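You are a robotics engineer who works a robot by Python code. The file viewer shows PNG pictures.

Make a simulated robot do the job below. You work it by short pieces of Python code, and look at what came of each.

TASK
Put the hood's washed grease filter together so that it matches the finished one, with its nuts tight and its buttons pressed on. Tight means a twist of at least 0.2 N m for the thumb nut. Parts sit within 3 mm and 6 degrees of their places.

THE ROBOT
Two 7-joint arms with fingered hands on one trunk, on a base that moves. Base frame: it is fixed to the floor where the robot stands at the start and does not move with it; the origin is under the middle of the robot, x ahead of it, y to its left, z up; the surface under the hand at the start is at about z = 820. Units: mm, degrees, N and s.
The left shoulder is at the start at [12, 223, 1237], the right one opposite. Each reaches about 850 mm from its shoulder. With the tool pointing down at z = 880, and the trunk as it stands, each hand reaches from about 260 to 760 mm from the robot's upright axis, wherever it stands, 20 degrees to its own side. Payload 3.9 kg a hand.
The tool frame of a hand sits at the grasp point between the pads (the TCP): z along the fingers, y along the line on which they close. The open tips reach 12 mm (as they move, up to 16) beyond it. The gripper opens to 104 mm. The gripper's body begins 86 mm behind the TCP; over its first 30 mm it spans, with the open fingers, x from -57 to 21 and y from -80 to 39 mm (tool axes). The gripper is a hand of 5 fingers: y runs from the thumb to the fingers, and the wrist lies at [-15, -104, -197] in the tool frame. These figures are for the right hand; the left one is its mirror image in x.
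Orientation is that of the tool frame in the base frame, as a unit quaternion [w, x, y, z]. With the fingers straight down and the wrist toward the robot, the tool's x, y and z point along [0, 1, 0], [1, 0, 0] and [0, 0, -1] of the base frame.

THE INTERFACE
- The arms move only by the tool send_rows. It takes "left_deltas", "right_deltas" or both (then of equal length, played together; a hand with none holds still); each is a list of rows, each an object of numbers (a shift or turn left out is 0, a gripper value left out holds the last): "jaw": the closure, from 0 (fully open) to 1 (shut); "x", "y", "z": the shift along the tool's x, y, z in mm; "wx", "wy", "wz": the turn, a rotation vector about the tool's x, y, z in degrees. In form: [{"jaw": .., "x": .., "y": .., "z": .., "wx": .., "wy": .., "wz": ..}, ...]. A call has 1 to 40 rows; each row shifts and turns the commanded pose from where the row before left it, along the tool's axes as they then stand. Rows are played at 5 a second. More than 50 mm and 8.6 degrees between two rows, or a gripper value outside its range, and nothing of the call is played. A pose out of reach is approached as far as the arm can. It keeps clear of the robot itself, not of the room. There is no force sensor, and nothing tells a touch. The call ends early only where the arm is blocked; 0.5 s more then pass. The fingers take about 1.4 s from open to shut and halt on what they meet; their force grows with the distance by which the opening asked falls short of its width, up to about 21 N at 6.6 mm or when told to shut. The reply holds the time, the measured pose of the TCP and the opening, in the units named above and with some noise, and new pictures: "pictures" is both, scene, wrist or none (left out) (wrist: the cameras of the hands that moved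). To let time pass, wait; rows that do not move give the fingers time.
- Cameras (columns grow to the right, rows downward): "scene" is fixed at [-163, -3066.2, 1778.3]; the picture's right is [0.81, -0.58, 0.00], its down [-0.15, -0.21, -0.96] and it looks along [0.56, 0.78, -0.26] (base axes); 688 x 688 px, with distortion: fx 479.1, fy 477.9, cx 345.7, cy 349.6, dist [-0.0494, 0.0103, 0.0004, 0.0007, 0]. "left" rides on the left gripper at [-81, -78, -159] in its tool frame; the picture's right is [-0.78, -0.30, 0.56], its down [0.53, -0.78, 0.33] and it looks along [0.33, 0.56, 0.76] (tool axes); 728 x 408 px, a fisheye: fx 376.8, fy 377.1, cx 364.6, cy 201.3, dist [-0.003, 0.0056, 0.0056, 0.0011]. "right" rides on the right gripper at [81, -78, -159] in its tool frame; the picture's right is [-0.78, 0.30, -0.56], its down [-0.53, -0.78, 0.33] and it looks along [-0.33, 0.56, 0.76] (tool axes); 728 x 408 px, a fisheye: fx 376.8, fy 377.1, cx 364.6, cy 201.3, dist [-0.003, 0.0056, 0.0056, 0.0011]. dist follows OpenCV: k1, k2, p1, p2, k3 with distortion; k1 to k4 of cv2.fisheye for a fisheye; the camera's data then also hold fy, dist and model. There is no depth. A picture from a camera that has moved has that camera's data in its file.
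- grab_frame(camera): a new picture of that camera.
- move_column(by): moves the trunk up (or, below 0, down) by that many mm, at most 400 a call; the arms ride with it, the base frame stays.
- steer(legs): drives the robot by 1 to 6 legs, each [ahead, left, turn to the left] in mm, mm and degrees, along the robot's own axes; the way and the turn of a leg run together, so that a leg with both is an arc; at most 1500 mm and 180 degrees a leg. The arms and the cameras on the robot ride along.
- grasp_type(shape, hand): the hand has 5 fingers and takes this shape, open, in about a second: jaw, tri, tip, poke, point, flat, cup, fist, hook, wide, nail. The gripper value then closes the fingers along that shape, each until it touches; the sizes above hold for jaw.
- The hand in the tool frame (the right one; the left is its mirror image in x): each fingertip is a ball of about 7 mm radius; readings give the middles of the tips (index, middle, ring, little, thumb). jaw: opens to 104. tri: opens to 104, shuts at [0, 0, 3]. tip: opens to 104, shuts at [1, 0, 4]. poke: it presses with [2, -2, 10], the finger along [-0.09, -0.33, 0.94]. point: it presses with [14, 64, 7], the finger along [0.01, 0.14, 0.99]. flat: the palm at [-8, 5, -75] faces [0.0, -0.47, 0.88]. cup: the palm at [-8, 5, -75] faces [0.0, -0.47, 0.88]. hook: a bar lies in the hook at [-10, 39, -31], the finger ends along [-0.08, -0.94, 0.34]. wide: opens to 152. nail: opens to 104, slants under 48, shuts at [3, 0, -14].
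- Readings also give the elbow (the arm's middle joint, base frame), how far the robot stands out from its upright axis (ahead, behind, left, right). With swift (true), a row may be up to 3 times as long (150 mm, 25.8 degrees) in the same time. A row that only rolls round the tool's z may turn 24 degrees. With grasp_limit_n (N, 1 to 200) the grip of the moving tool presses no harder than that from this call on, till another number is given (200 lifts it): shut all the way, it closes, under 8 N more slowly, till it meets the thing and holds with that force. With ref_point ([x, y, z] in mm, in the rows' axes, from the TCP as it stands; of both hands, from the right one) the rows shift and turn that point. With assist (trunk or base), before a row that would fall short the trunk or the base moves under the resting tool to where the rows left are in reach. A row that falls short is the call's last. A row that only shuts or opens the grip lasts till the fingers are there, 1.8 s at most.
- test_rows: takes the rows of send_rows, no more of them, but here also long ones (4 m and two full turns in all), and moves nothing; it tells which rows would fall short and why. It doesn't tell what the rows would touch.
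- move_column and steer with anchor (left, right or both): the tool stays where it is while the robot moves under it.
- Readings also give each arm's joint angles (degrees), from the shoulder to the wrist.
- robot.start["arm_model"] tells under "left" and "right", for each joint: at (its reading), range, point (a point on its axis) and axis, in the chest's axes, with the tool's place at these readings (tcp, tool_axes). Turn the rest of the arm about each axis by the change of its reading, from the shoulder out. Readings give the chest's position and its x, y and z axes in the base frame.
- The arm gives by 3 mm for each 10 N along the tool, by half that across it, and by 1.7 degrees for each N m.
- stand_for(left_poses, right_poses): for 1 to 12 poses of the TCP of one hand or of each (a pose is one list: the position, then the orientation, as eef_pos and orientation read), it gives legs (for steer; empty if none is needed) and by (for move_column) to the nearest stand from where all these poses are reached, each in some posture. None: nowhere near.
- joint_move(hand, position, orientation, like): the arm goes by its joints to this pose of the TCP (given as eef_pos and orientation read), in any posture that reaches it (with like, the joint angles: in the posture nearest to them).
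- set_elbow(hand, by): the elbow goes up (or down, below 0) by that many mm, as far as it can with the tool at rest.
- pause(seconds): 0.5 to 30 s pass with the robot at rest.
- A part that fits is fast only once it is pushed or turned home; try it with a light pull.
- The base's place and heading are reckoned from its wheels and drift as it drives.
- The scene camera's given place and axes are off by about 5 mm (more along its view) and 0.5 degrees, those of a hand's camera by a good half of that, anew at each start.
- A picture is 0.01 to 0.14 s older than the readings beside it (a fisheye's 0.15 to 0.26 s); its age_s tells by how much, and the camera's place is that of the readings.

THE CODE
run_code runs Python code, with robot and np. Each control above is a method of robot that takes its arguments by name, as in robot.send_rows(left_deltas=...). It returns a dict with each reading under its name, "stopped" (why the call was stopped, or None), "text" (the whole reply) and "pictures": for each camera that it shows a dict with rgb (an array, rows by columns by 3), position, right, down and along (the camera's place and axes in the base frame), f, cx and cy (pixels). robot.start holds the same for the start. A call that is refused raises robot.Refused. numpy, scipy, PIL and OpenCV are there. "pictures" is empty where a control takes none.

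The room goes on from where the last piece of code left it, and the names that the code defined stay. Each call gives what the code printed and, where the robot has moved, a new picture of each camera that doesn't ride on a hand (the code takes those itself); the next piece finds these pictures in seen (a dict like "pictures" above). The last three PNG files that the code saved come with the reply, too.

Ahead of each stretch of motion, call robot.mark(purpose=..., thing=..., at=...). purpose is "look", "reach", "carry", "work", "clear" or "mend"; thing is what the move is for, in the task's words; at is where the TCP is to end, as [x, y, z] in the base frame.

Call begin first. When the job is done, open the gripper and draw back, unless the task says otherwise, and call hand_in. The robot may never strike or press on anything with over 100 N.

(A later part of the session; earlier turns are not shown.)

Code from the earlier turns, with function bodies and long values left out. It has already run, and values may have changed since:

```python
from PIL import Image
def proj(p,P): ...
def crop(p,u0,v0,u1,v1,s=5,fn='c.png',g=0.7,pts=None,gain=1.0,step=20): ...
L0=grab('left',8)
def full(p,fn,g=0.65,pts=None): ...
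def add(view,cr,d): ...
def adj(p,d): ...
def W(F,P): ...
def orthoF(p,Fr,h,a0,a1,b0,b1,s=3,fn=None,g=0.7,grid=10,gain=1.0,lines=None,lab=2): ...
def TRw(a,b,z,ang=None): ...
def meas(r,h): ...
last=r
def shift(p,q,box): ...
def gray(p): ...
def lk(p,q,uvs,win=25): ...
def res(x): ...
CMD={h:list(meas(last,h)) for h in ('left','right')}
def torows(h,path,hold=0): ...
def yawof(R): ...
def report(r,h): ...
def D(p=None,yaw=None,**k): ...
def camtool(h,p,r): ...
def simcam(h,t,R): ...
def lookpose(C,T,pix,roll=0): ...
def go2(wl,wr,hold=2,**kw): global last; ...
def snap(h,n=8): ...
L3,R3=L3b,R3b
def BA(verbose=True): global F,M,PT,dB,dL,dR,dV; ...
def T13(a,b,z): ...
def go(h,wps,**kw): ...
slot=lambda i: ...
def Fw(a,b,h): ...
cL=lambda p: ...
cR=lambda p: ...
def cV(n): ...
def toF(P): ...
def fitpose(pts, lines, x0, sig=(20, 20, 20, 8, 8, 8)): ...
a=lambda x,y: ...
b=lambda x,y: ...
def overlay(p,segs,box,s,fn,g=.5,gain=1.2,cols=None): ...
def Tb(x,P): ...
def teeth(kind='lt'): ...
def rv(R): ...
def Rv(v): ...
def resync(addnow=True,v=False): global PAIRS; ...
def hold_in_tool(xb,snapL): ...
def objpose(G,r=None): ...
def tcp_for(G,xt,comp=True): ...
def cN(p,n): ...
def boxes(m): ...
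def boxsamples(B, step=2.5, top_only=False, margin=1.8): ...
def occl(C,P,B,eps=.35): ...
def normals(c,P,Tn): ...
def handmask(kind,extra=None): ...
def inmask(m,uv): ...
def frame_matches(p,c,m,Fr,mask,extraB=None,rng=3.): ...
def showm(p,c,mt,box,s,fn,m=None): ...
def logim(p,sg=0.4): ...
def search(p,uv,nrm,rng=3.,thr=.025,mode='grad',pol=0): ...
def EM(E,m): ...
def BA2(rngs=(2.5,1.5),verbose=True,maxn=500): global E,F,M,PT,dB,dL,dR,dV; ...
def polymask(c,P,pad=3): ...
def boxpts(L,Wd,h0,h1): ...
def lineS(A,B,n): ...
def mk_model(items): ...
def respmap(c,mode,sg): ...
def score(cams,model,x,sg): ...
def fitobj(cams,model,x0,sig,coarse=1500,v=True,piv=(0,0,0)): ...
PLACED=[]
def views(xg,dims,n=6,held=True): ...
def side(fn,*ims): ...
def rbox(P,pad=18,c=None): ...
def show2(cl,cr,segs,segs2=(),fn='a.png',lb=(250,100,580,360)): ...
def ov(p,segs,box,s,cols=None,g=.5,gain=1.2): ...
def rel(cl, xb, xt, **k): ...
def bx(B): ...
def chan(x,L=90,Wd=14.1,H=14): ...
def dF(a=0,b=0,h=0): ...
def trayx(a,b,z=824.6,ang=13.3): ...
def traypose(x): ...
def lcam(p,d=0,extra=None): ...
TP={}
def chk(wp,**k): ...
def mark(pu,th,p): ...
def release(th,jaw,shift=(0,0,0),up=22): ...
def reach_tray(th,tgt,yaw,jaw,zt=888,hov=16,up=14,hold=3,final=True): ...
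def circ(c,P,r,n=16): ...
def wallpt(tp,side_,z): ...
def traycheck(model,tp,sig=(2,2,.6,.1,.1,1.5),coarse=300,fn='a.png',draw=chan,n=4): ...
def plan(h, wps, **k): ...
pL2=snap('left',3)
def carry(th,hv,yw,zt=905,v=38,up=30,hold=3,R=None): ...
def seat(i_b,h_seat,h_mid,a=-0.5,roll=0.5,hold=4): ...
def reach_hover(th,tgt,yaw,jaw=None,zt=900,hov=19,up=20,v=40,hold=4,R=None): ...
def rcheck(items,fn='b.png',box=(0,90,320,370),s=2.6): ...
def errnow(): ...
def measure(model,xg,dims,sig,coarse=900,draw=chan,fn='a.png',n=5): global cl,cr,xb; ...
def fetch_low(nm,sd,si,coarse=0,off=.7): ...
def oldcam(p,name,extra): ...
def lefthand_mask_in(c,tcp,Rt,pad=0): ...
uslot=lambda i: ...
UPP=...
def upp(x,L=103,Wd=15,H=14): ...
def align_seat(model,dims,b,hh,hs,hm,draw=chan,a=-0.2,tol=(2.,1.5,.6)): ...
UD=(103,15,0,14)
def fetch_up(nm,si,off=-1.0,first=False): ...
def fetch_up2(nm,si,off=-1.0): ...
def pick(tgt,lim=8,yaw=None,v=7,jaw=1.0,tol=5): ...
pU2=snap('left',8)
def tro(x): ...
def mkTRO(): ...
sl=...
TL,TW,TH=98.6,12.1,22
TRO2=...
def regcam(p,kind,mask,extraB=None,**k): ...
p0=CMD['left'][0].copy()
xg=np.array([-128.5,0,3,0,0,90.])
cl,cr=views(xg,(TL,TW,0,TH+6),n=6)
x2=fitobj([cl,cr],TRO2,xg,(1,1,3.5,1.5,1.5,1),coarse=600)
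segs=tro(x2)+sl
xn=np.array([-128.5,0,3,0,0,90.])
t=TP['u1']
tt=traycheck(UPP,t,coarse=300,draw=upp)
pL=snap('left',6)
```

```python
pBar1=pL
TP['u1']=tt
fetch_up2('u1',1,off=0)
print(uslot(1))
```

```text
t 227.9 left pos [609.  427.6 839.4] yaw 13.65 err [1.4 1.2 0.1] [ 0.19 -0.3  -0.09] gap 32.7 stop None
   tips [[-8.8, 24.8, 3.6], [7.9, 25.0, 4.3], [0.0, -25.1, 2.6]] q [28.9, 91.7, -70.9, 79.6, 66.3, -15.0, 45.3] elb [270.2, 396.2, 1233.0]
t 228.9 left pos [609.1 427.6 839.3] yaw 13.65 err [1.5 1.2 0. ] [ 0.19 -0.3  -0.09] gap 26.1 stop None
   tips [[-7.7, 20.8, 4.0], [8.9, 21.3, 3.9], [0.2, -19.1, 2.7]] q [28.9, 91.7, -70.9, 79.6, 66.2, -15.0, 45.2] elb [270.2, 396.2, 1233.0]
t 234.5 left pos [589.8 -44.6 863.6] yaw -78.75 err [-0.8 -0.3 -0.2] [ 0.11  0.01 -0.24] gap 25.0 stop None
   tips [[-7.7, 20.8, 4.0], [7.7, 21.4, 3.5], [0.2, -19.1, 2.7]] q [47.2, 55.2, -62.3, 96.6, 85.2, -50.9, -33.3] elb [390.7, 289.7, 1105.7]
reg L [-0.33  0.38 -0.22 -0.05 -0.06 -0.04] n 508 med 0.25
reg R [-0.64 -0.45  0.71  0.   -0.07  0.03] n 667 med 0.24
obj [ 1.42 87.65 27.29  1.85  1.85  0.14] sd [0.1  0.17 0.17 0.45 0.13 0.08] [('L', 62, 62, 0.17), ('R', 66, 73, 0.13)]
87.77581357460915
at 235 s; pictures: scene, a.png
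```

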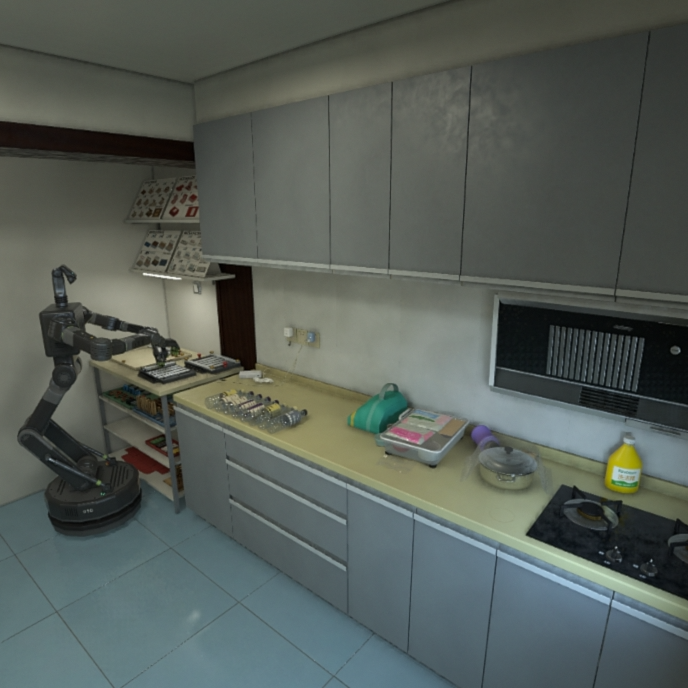

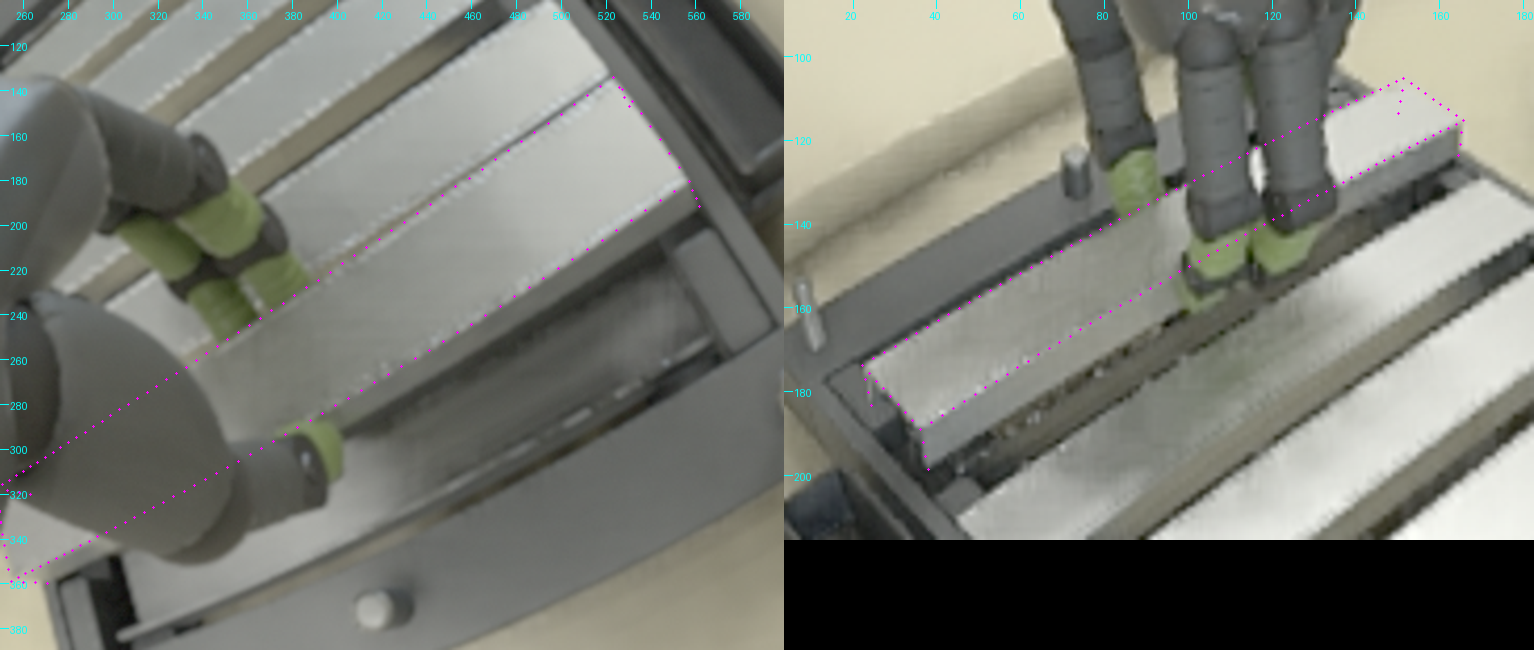

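```python
align_seat(UPP,UD,uslot(1)+.3,24.5,14.5,19,draw=upp,tol=(2.,1.2,.45))
print(errnow())
```

```text
t 235.8 left pos [588.6 -42.5 861.7] yaw -78.66 err [0.3 1.4 0.9] [-0.1   0.3   0.01] gap 25.0 stop None
   tips [[-7.7, 20.8, 4.0], [7.7, 21.4, 3.5], [0.2, -19.1, 2.7]] q [45.3, 56.5, -61.9, 98.2, 84.6, -47.6, -34.1] elb [380.9, 299.7, 1101.5]
reg L [-0.71 -0.83  1.22 -0.08  0.01  0.  ] n 532 med 0.29
reg R [-0.65 -0.45  0.8   0.   -0.08  0.03] n 663 med 0.24
obj [ 0.24 88.4  24.89 -0.57  0.24  0.22] sd [0.09 0.16 0.15 0.43 0.12 0.08] [('L', 63, 63, 0.19), ('R', 66, 80, 0.13)]
t 237.3 left pos [587.5 -44.5 852.8] yaw -79.12 err [-0.4 -0.1  2.3] [ 0.05 -0.2  -0.21] gap 25.3 stop None
   tips [[-7.7, 20.8, 4.0], [8.3, 19.9, 3.8], [0.0, -20.3, 2.9]] q [44.9, 55.7, -62.4, 97.4, 83.3, -47.1, -34.6] elb [384.2, 293.4, 1098.5]
reg L [-1.18 -0.75  0.08 -0.11 -0.04 -0.01] n 510 med 0.31
reg R [-0.64 -0.44  0.75  0.   -0.07  0.03] n 666 med 0.26
obj [-0.25 88.14 14.96 -0.27 -0.54 -0.22] sd [0.09 0.17 0.16 0.45 0.12 0.08] [('L', 62, 62, 0.14), ('R', 72, 74, 0.15)]
[-0.44628788 -0.08868376  2.34537916]
at 237 s; pictures: scene, a.png
```

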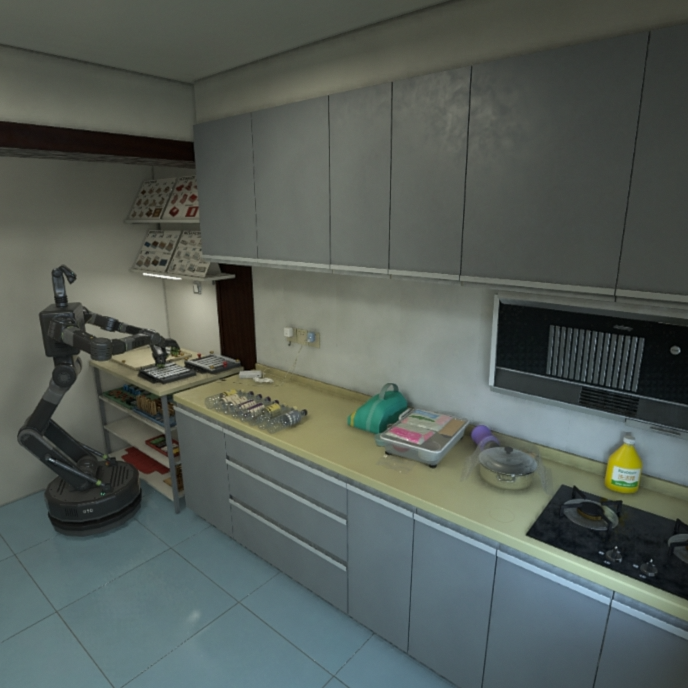

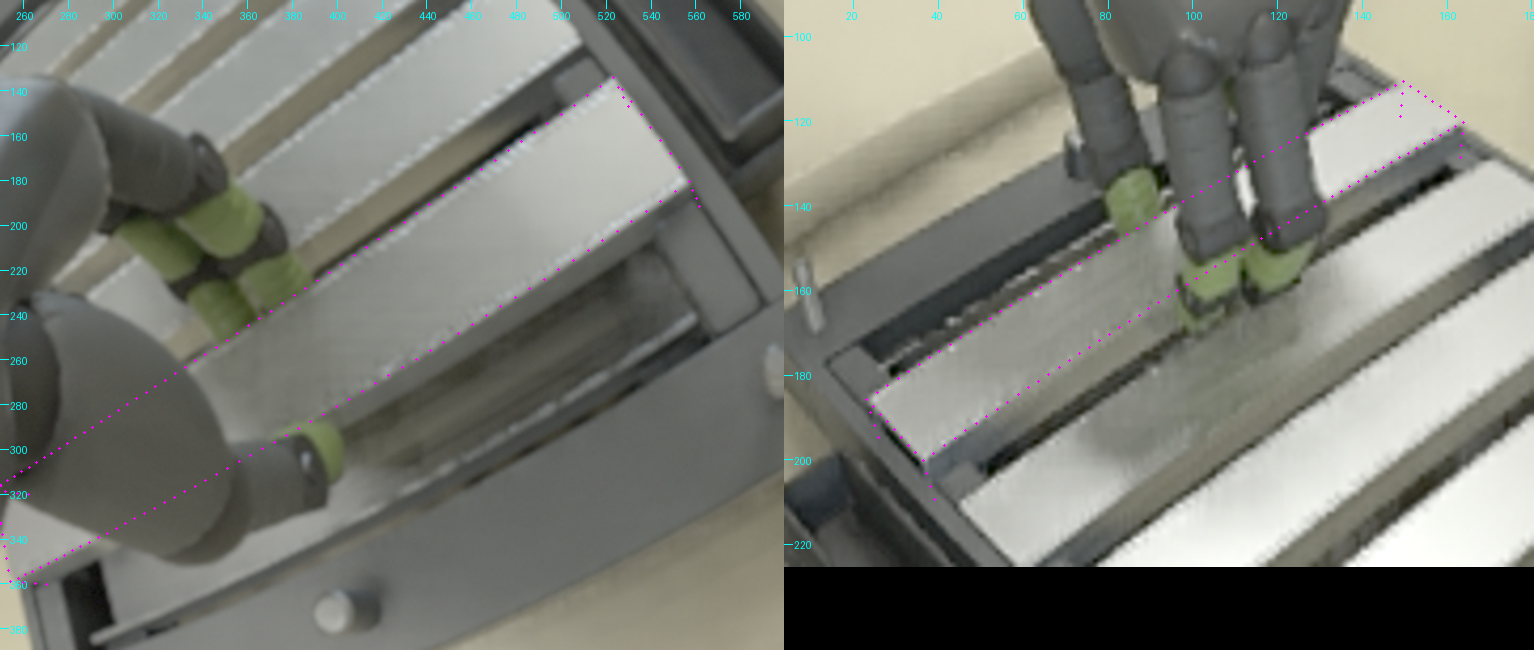

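```python
release('upper baffle',0.668,shift=dF(0,3,2.5))
go('left',[D(CMD['left'][0])],hold=1,quiet=True) if False else None
measure(UPP,np.array([0,uslot(1),10.5,0,0,0.]),UD,(1.5,1.5,2,3,1.5,1.),coarse=400,draw=upp)
```

```text
reg L [-1.56 -0.46 -0.34  0.07 -0.06 -0.11] n 437 med 0.33
reg R [-0.58 -0.36  0.49  0.   -0.08  0.04] n 674 med 0.27
obj [ -0.57  88.09  11.96 -10.85   0.17   0.15] sd [0.09 0.16 0.13 0.51 0.1  0.07] [('L', 65, 65, 0.47), ('R', 83, 86, 0.11)]
at 238 s; pictures: scene, a.png
```

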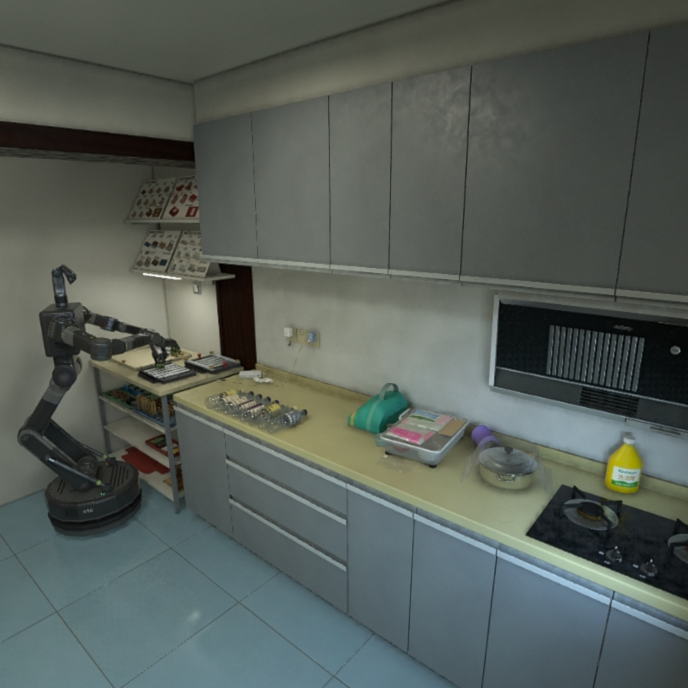

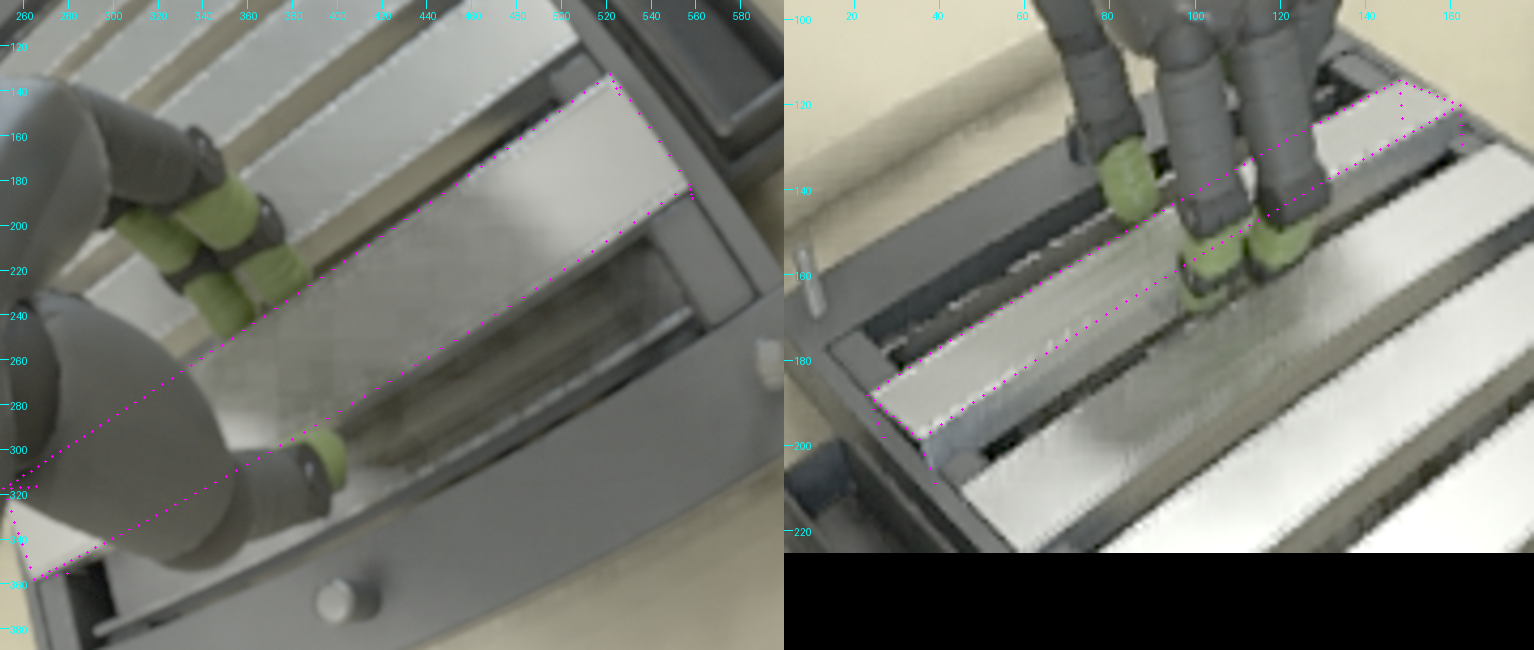

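```python
measure(UPP,np.array([0,uslot(1),11,-5,0,0.]),UD,(1.5,1.5,2,5,1.5,1.),coarse=400,draw=upp)
print(toF(cl['tcp']), last['left_fingertips'])
```

```text
reg L [-1.53 -0.52 -0.36  0.07 -0.05 -0.11] n 438 med 0.32
reg R [-0.58 -0.36  0.5   0.   -0.08  0.04] n 682 med 0.27
obj [ -0.56  88.06  11.95 -11.19   0.17   0.15] sd [0.09 0.16 0.14 0.53 0.1  0.07] [('L', 65, 65, 0.42), ('R', 83, 86, 0.16)]
[-3.37047804 90.47528691 32.76762741] [[-8.1, 24.7, 3.9], [8.0, 25.0, 3.9], [25.0, -4.4, -66.1], [37.4, -5.8, -70.3], [0.5, -23.3, 3.4]]
at 238 s; pictures: a.png
```

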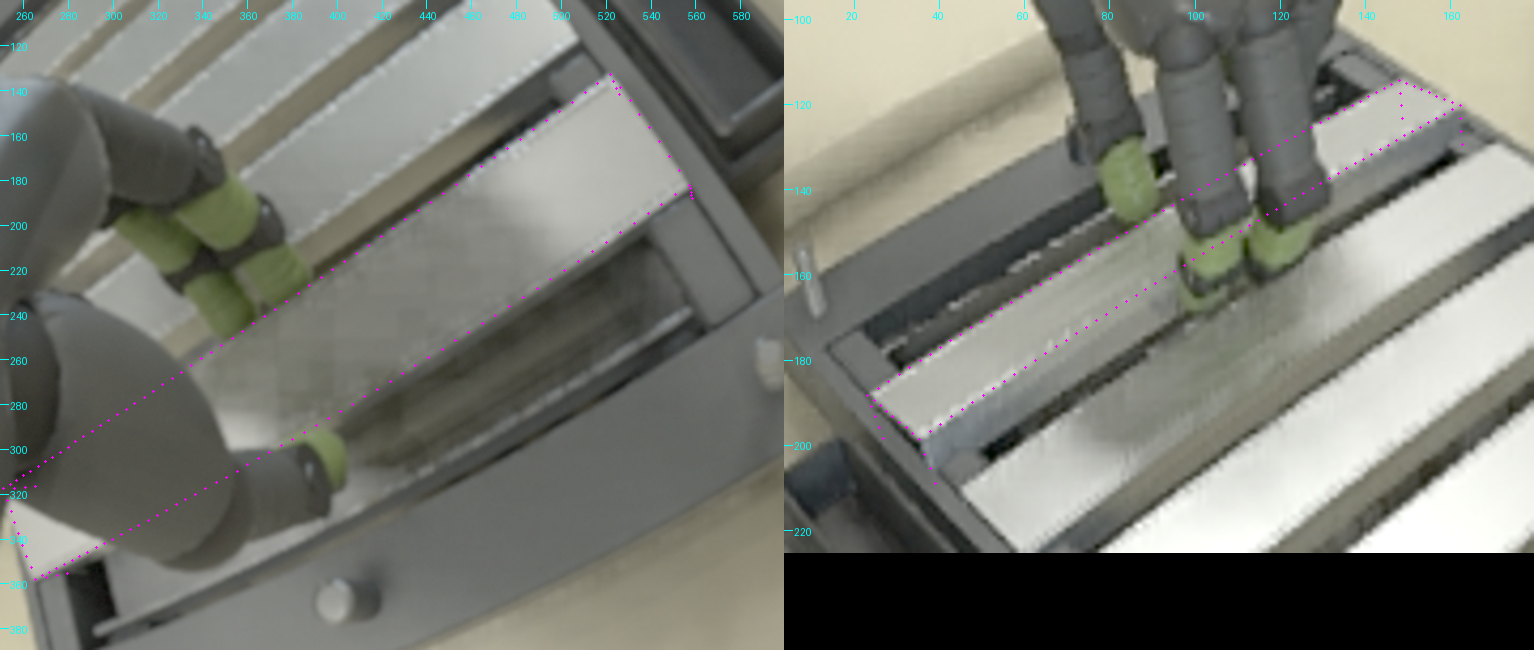

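```python
p0=CMD['left'][0].copy()
go('left',[D(p0+dF(0,-0.8,6),v=5),D(p0+dF(0,-1,20),v=10)],blend=0.3,hold=3)
measure(UPP,np.array([0,uslot(1),11,-3,0,0.]),UD,(1.5,1.5,2,5,1.5,1.),coarse=400,draw=upp)
```

```text
t 239.9 left pos [587.  -41.8 873.1] yaw -79.12 err [-0.5  0.7  0.1] [ 0.17 -0.19 -0.2 ] gap 34.2 stop None
   tips [[-8.9, 23.6, 4.2], [7.3, 23.9, 3.4], [0.3, -25.2, 2.8]] q [46.3, 57.2, -61.4, 99.9, 83.9, -49.3, -32.9] elb [383.2, 298.7, 1108.2]
reg L [-0.47 -0.57  0.31 -0.07  0.06  0.  ] n 575 med 0.34
reg R [-0.53 -0.35  0.79 -0.   -0.06  0.04] n 701 med 0.28
obj [-0.56 88.59 10.03 -0.65  0.13  0.12] sd [0.1  0.14 0.11 0.41 0.09 0.07] [('L', 75, 75, 0.14), ('R', 106, 107, 0.14)]
at 240 s; pictures: scene, a.png
```

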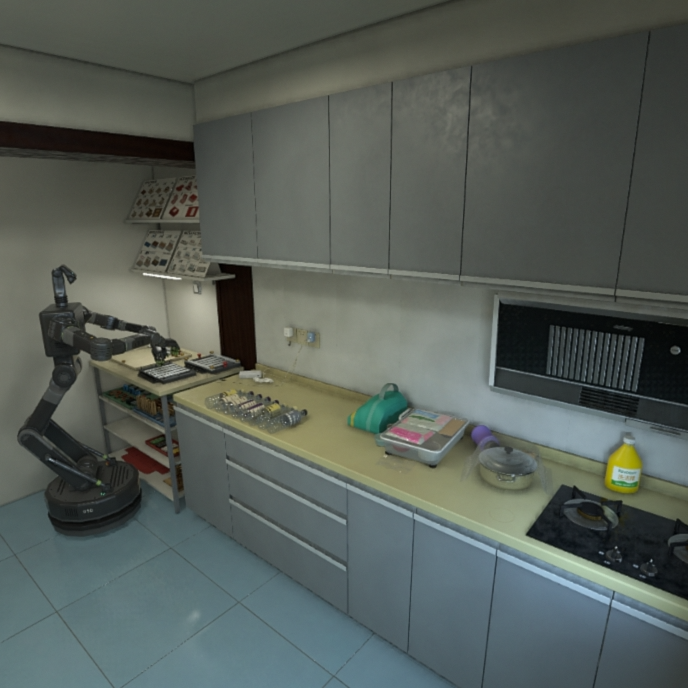

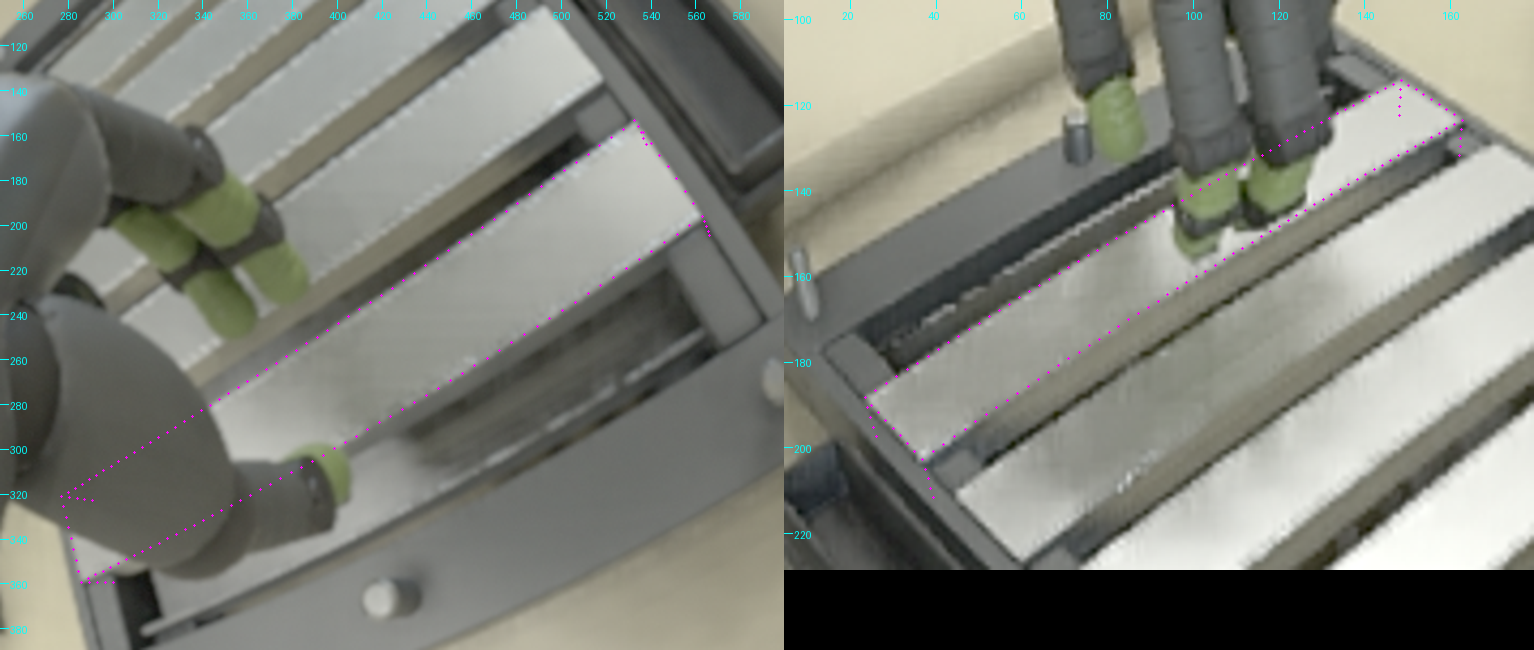

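```python
PLACED.append([[-103,uslot(1)-15,0],[103,uslot(1)+15,24]])
pR=snap('right',10); full(pR,'a.png')
crop(pBar1,200,0,620,190,3.6,'b.png',.6)
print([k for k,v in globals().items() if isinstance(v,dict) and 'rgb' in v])
```

```text
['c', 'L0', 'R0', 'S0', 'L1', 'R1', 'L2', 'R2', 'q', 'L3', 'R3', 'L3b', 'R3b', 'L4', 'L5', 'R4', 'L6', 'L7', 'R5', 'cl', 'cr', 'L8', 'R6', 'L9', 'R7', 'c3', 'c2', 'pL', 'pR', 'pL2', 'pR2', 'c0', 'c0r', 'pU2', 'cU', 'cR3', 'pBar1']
at 240 s; pictures: a.png, b.png
```

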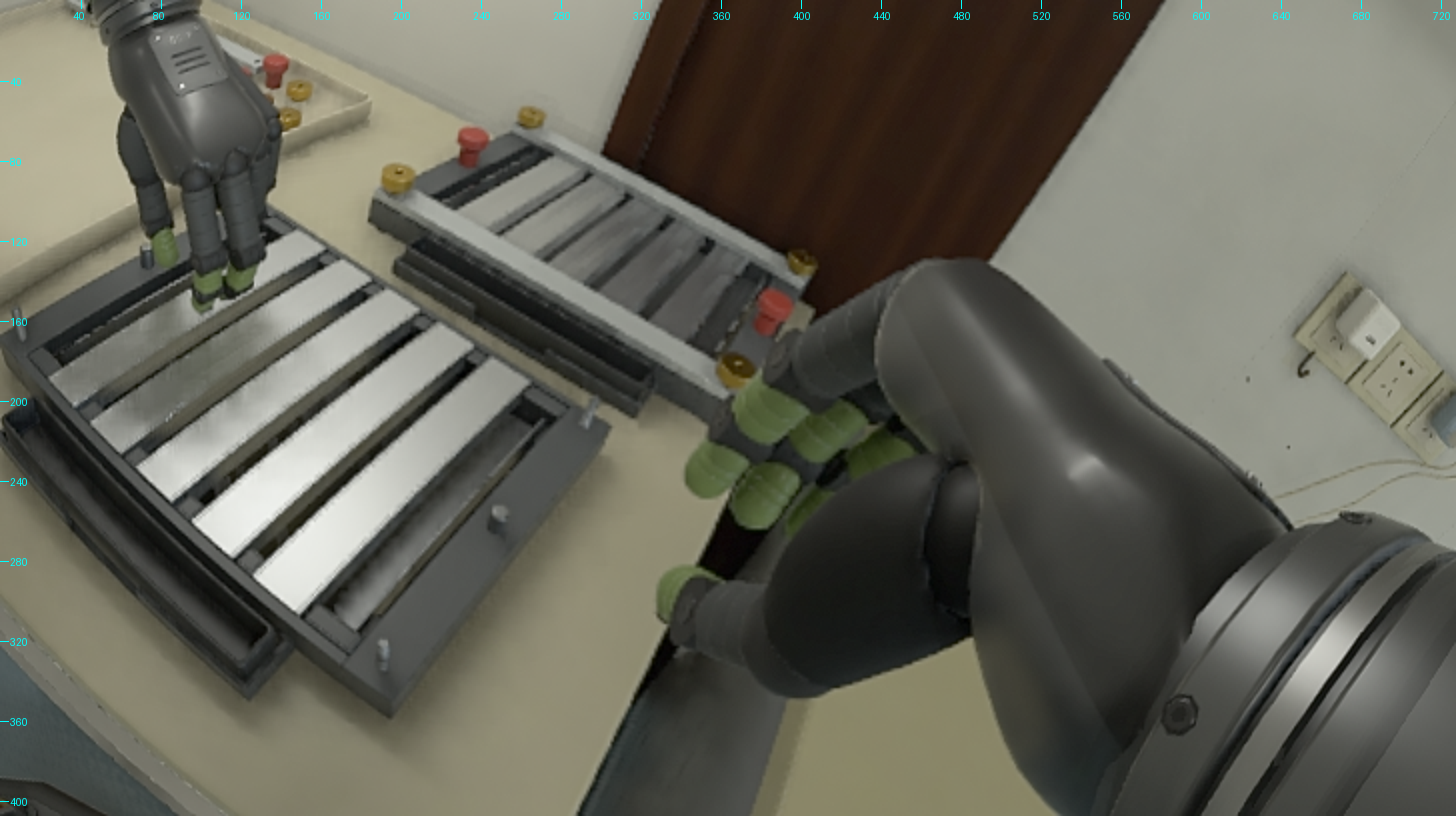

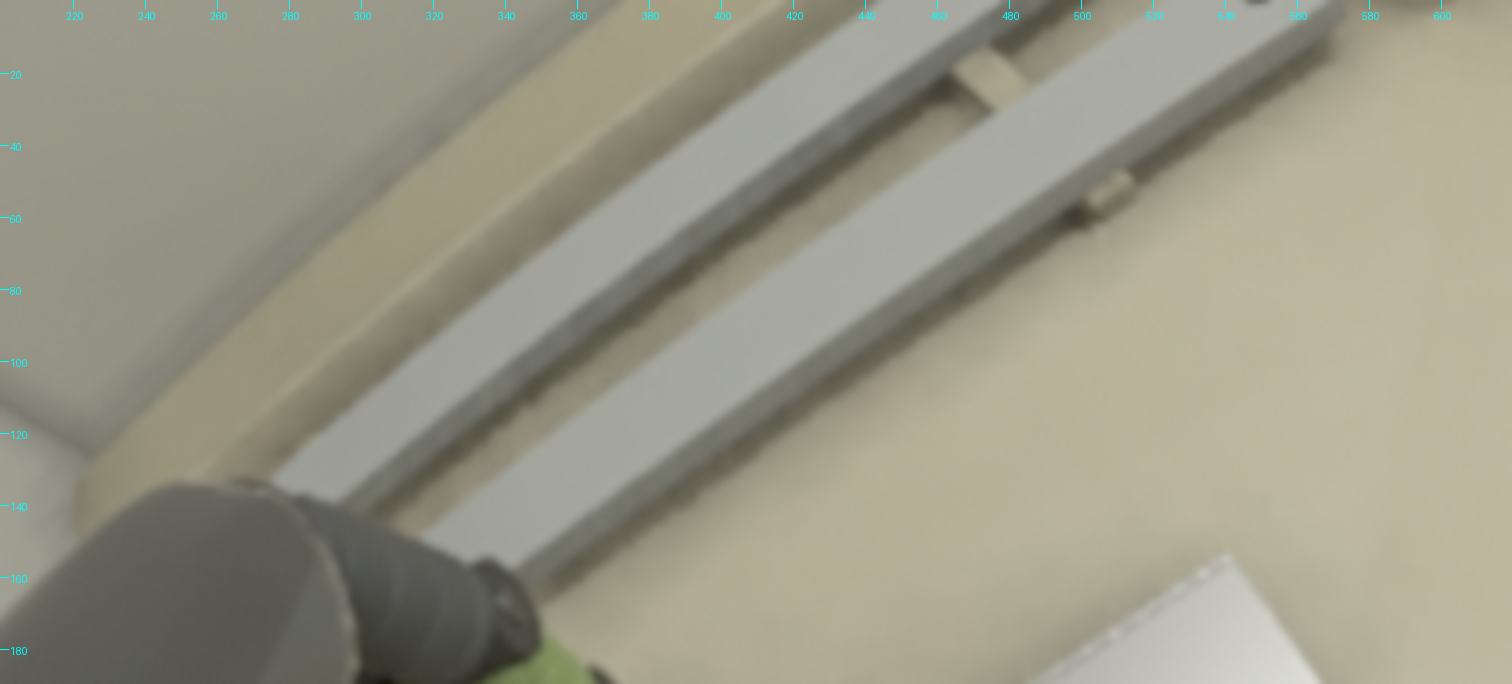

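```python
names=['L0','L1','L2','L3','L3b','L4','L5','L6','L7','L8','L9','pL2','pU2','cU','pBar1','c0','R0','R1','R2','R3','R4','R5']
for n in names:
    p=globals()[n]
    o=[]
    for P in [T13(796.6,98.2,839.5),T13(848.4,92.3,839.5),T13(794.5,389,839.5),T13(846,383,839.5),T13(792,20,840),T13(492,176,840)]:
        uv=proj(p,P); d=np.linalg.norm(P-p['position'])
        o.append((int(uv[0]),int(uv[1]),int(d)) if 0<uv[0]<728 and 0<uv[1]<408 and (P-p['position'])@p['along']>0 else None)
    print(n,o)
```

```text
L0 [(446, 42, 519), (426, 27, 559), (299, 196, 526), (290, 172, 561), (486, 6, 541), (589, 242, 352)]
L1 [(321, 310, 452), (300, 282, 481), None, None, (358, 258, 430), None]
L2 [(321, 310, 452), (300, 282, 481), None, None, (358, 258, 430), None]
L3 [(324, 218, 289), (314, 166, 319), (153, 347, 490), (152, 307, 504), (408, 163, 262), None]
L3b [(324, 218, 289), (314, 166, 319), (153, 347, 490), (152, 307, 504), (408, 163, 262), None]
L4 [(291, 203, 253), (284, 145, 285), (122, 342, 468), (123, 300, 481), (386, 138, 222), None]
L5 [(290, 203, 251), (284, 144, 282), (121, 341, 466), (122, 299, 480), (386, 138, 220), None]
L6 [(318, 215, 269), (309, 159, 299), (142, 344, 476), (142, 303, 489), (410, 157, 241), None]
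L7 [None, None, None, None, None, None]
L8 [None, None, None, None, None, None]
L9 [None, None, None, None, None, None]
pL2 [(307, 202, 240), (301, 139, 271), (125, 334, 456), (127, 290, 469), (411, 138, 211), None]
pU2 [None, None, (235, 181, 350), (236, 139, 383), None, None]
cU [None, None, (237, 178, 351), (237, 136, 385), None, None]
pBar1 [None, None, (240, 228, 319), (238, 178, 348), None, None]
c0 [(445, 41, 522), (426, 26, 561), (299, 194, 529), (289, 170, 564), (485, 6, 543), (586, 241, 354)]
R0 [(182, 10, 598), None, None, None, (227, 32, 585), (20, 165, 460)]
R1 [None, None, None, None, None, None]
R2 [None, None, None, None, None, None]
R3 [(108, 38, 806), (129, 33, 833), (39, 2, 1034), None, (130, 52, 749), None]
R4 [(108, 38, 806), (129, 33, 833), (39, 2, 1034), None, (130, 52, 749), None]
R5 [(107, 38, 808), (128, 33, 834), (39, 2, 1036), None, (130, 51, 751), None]
at 240 s; pictures: none, as the robot has not moved
```

```python
crop(pL2,250,60,480,250,6,'a.png',.7)
crop(L3,130,90,470,380,3.6,'b.png',.7)
crop(L0,260,0,520,220,5,'c.png',.7)
```

```text
at 240 s; pictures: a.png, b.png, c.png
```

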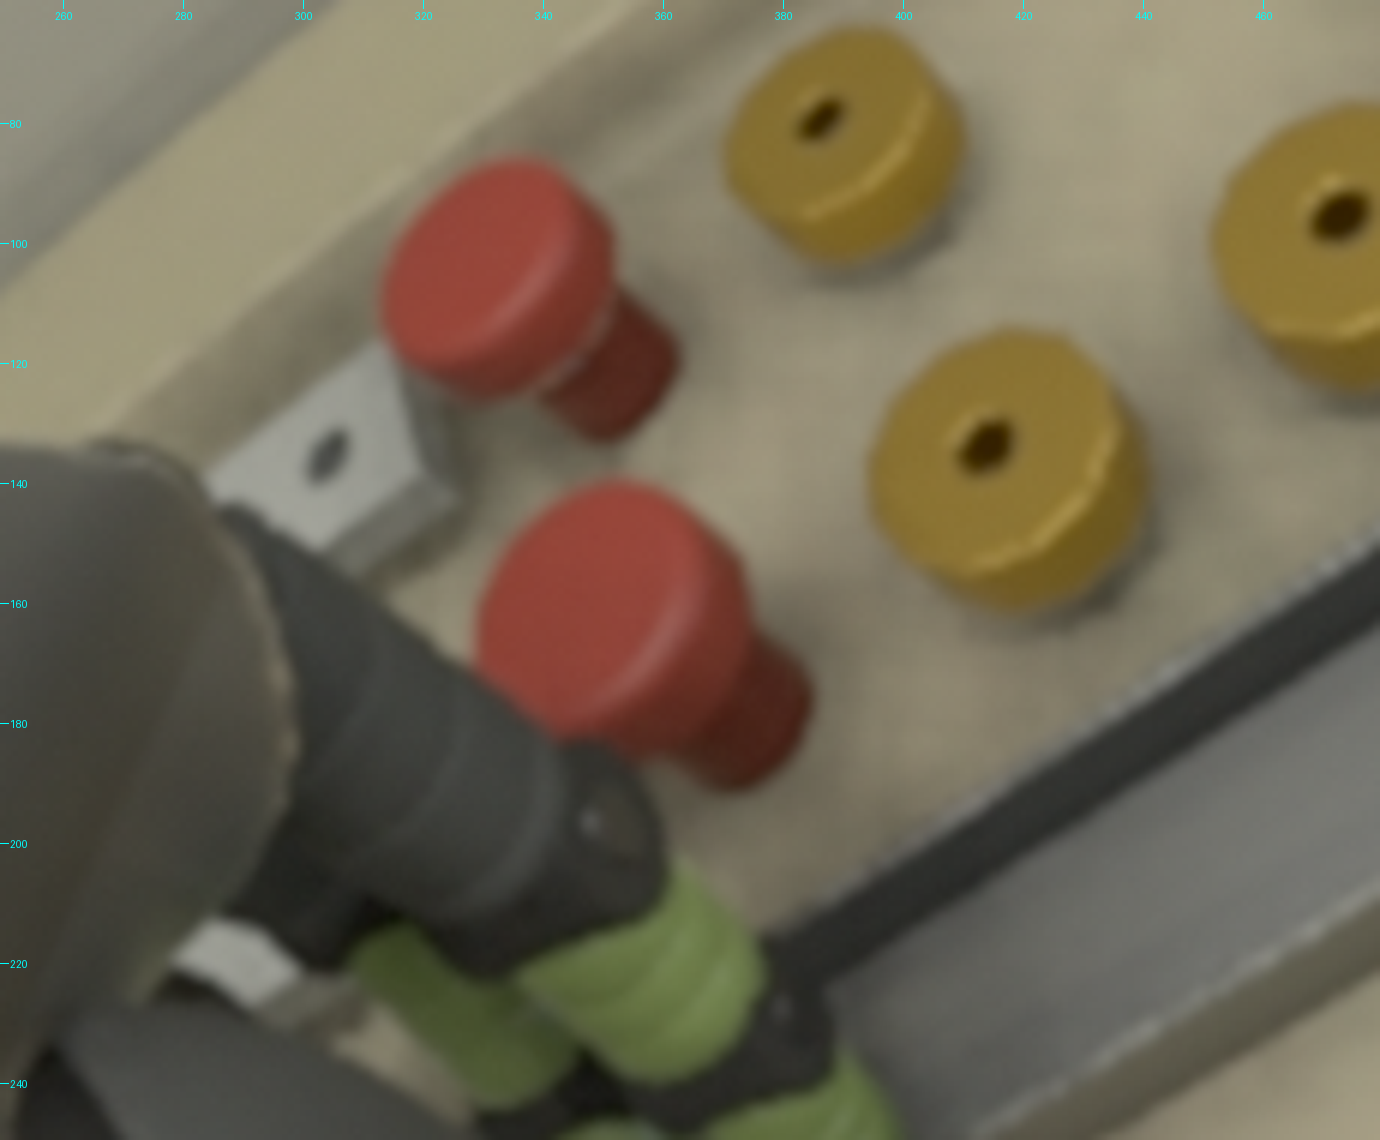

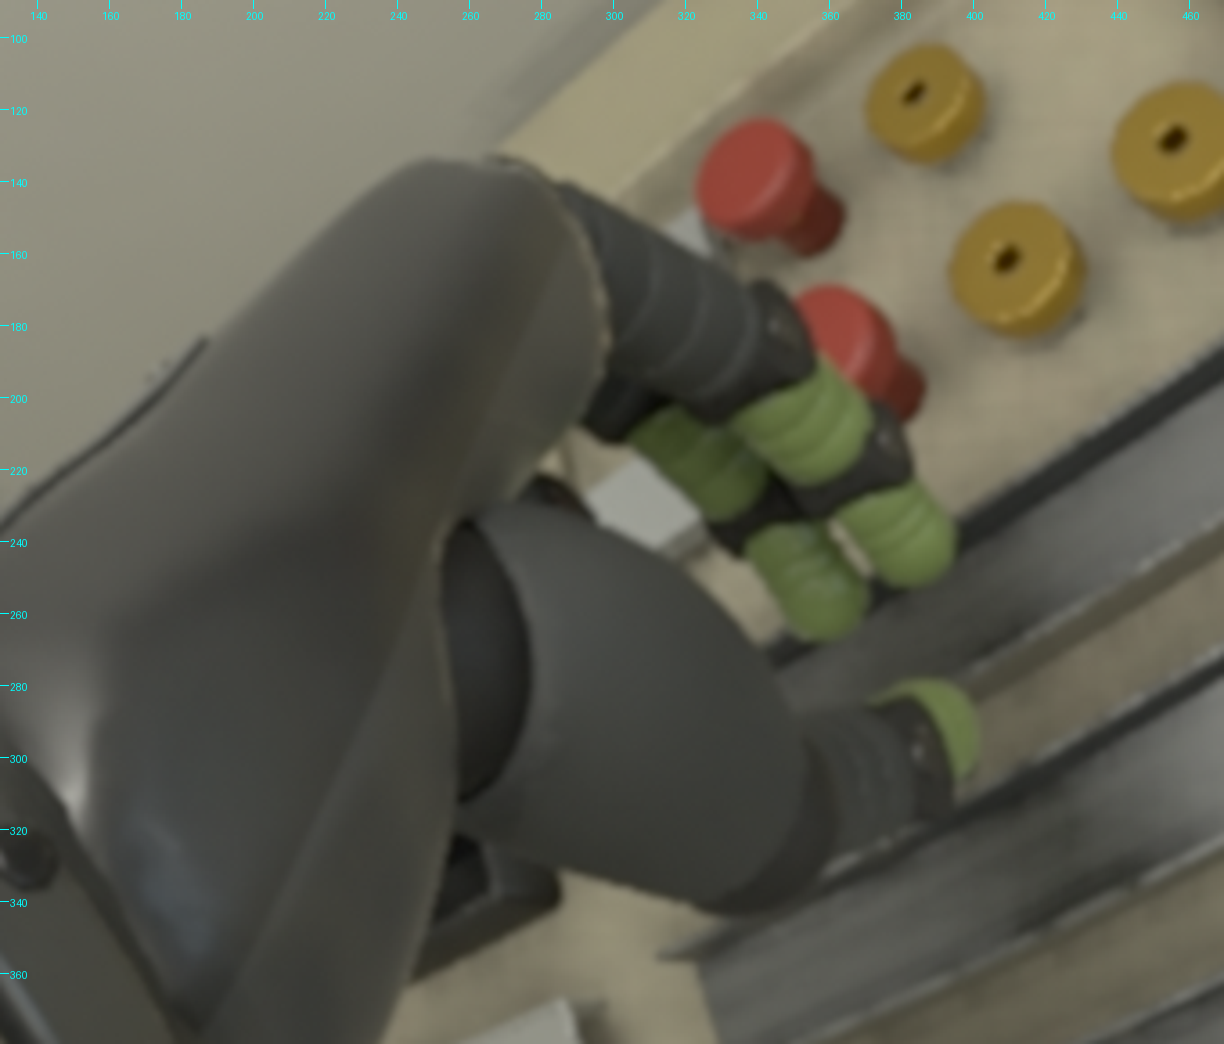

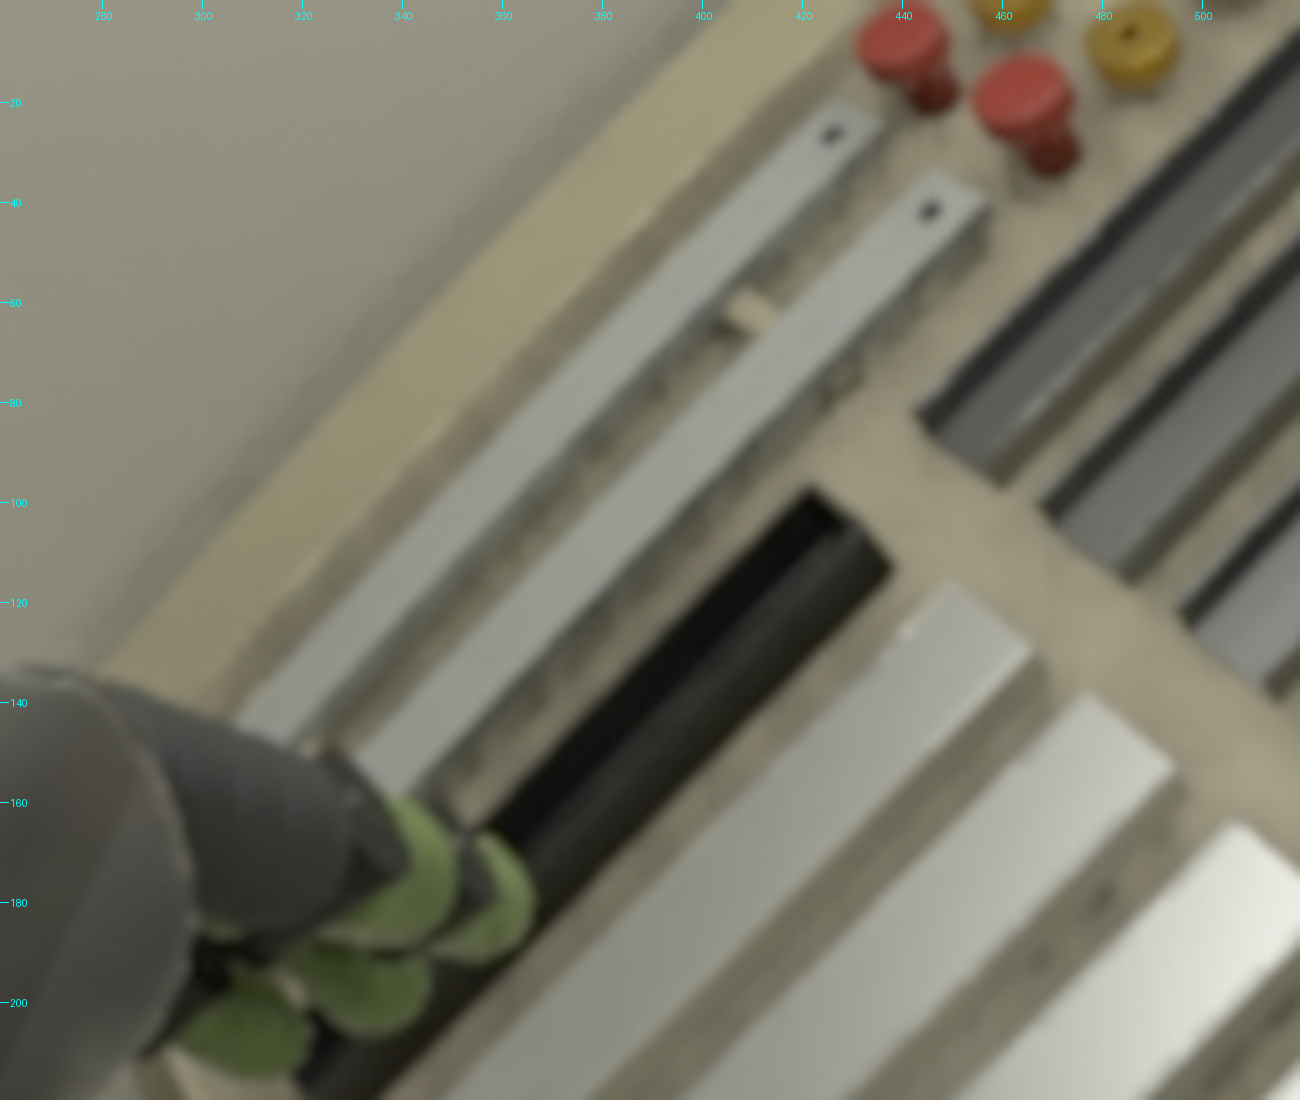

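```python
FT=[0,0,0,13.3]
def oT(p,z,a0,a1,b0,b1,s=4,**k): return orthoF(lcam(p),FT,z,a0,a1,b0,b1,s,**k)
ims=[oT(p,839.5,770,880,50,420,4) for p in (L0,pBar1,pU2)]
o=Image.new('RGB',(ims[0].width,sum(i.height for i in ims))); y=0
for i in ims: o.paste(i,(0,y)); y+=i.height
o.save('a.png')
oT(pL2,839.5,770,880,-40,120,8,fn='b.png')
print(T13(800,100,839.5),W(FT,[800,100,839.5]))
```

```text
[755.5381245  281.35767703 839.5       ] [755.5381245  281.35767703 839.5       ]
at 240 s; pictures: a.png, b.png
```

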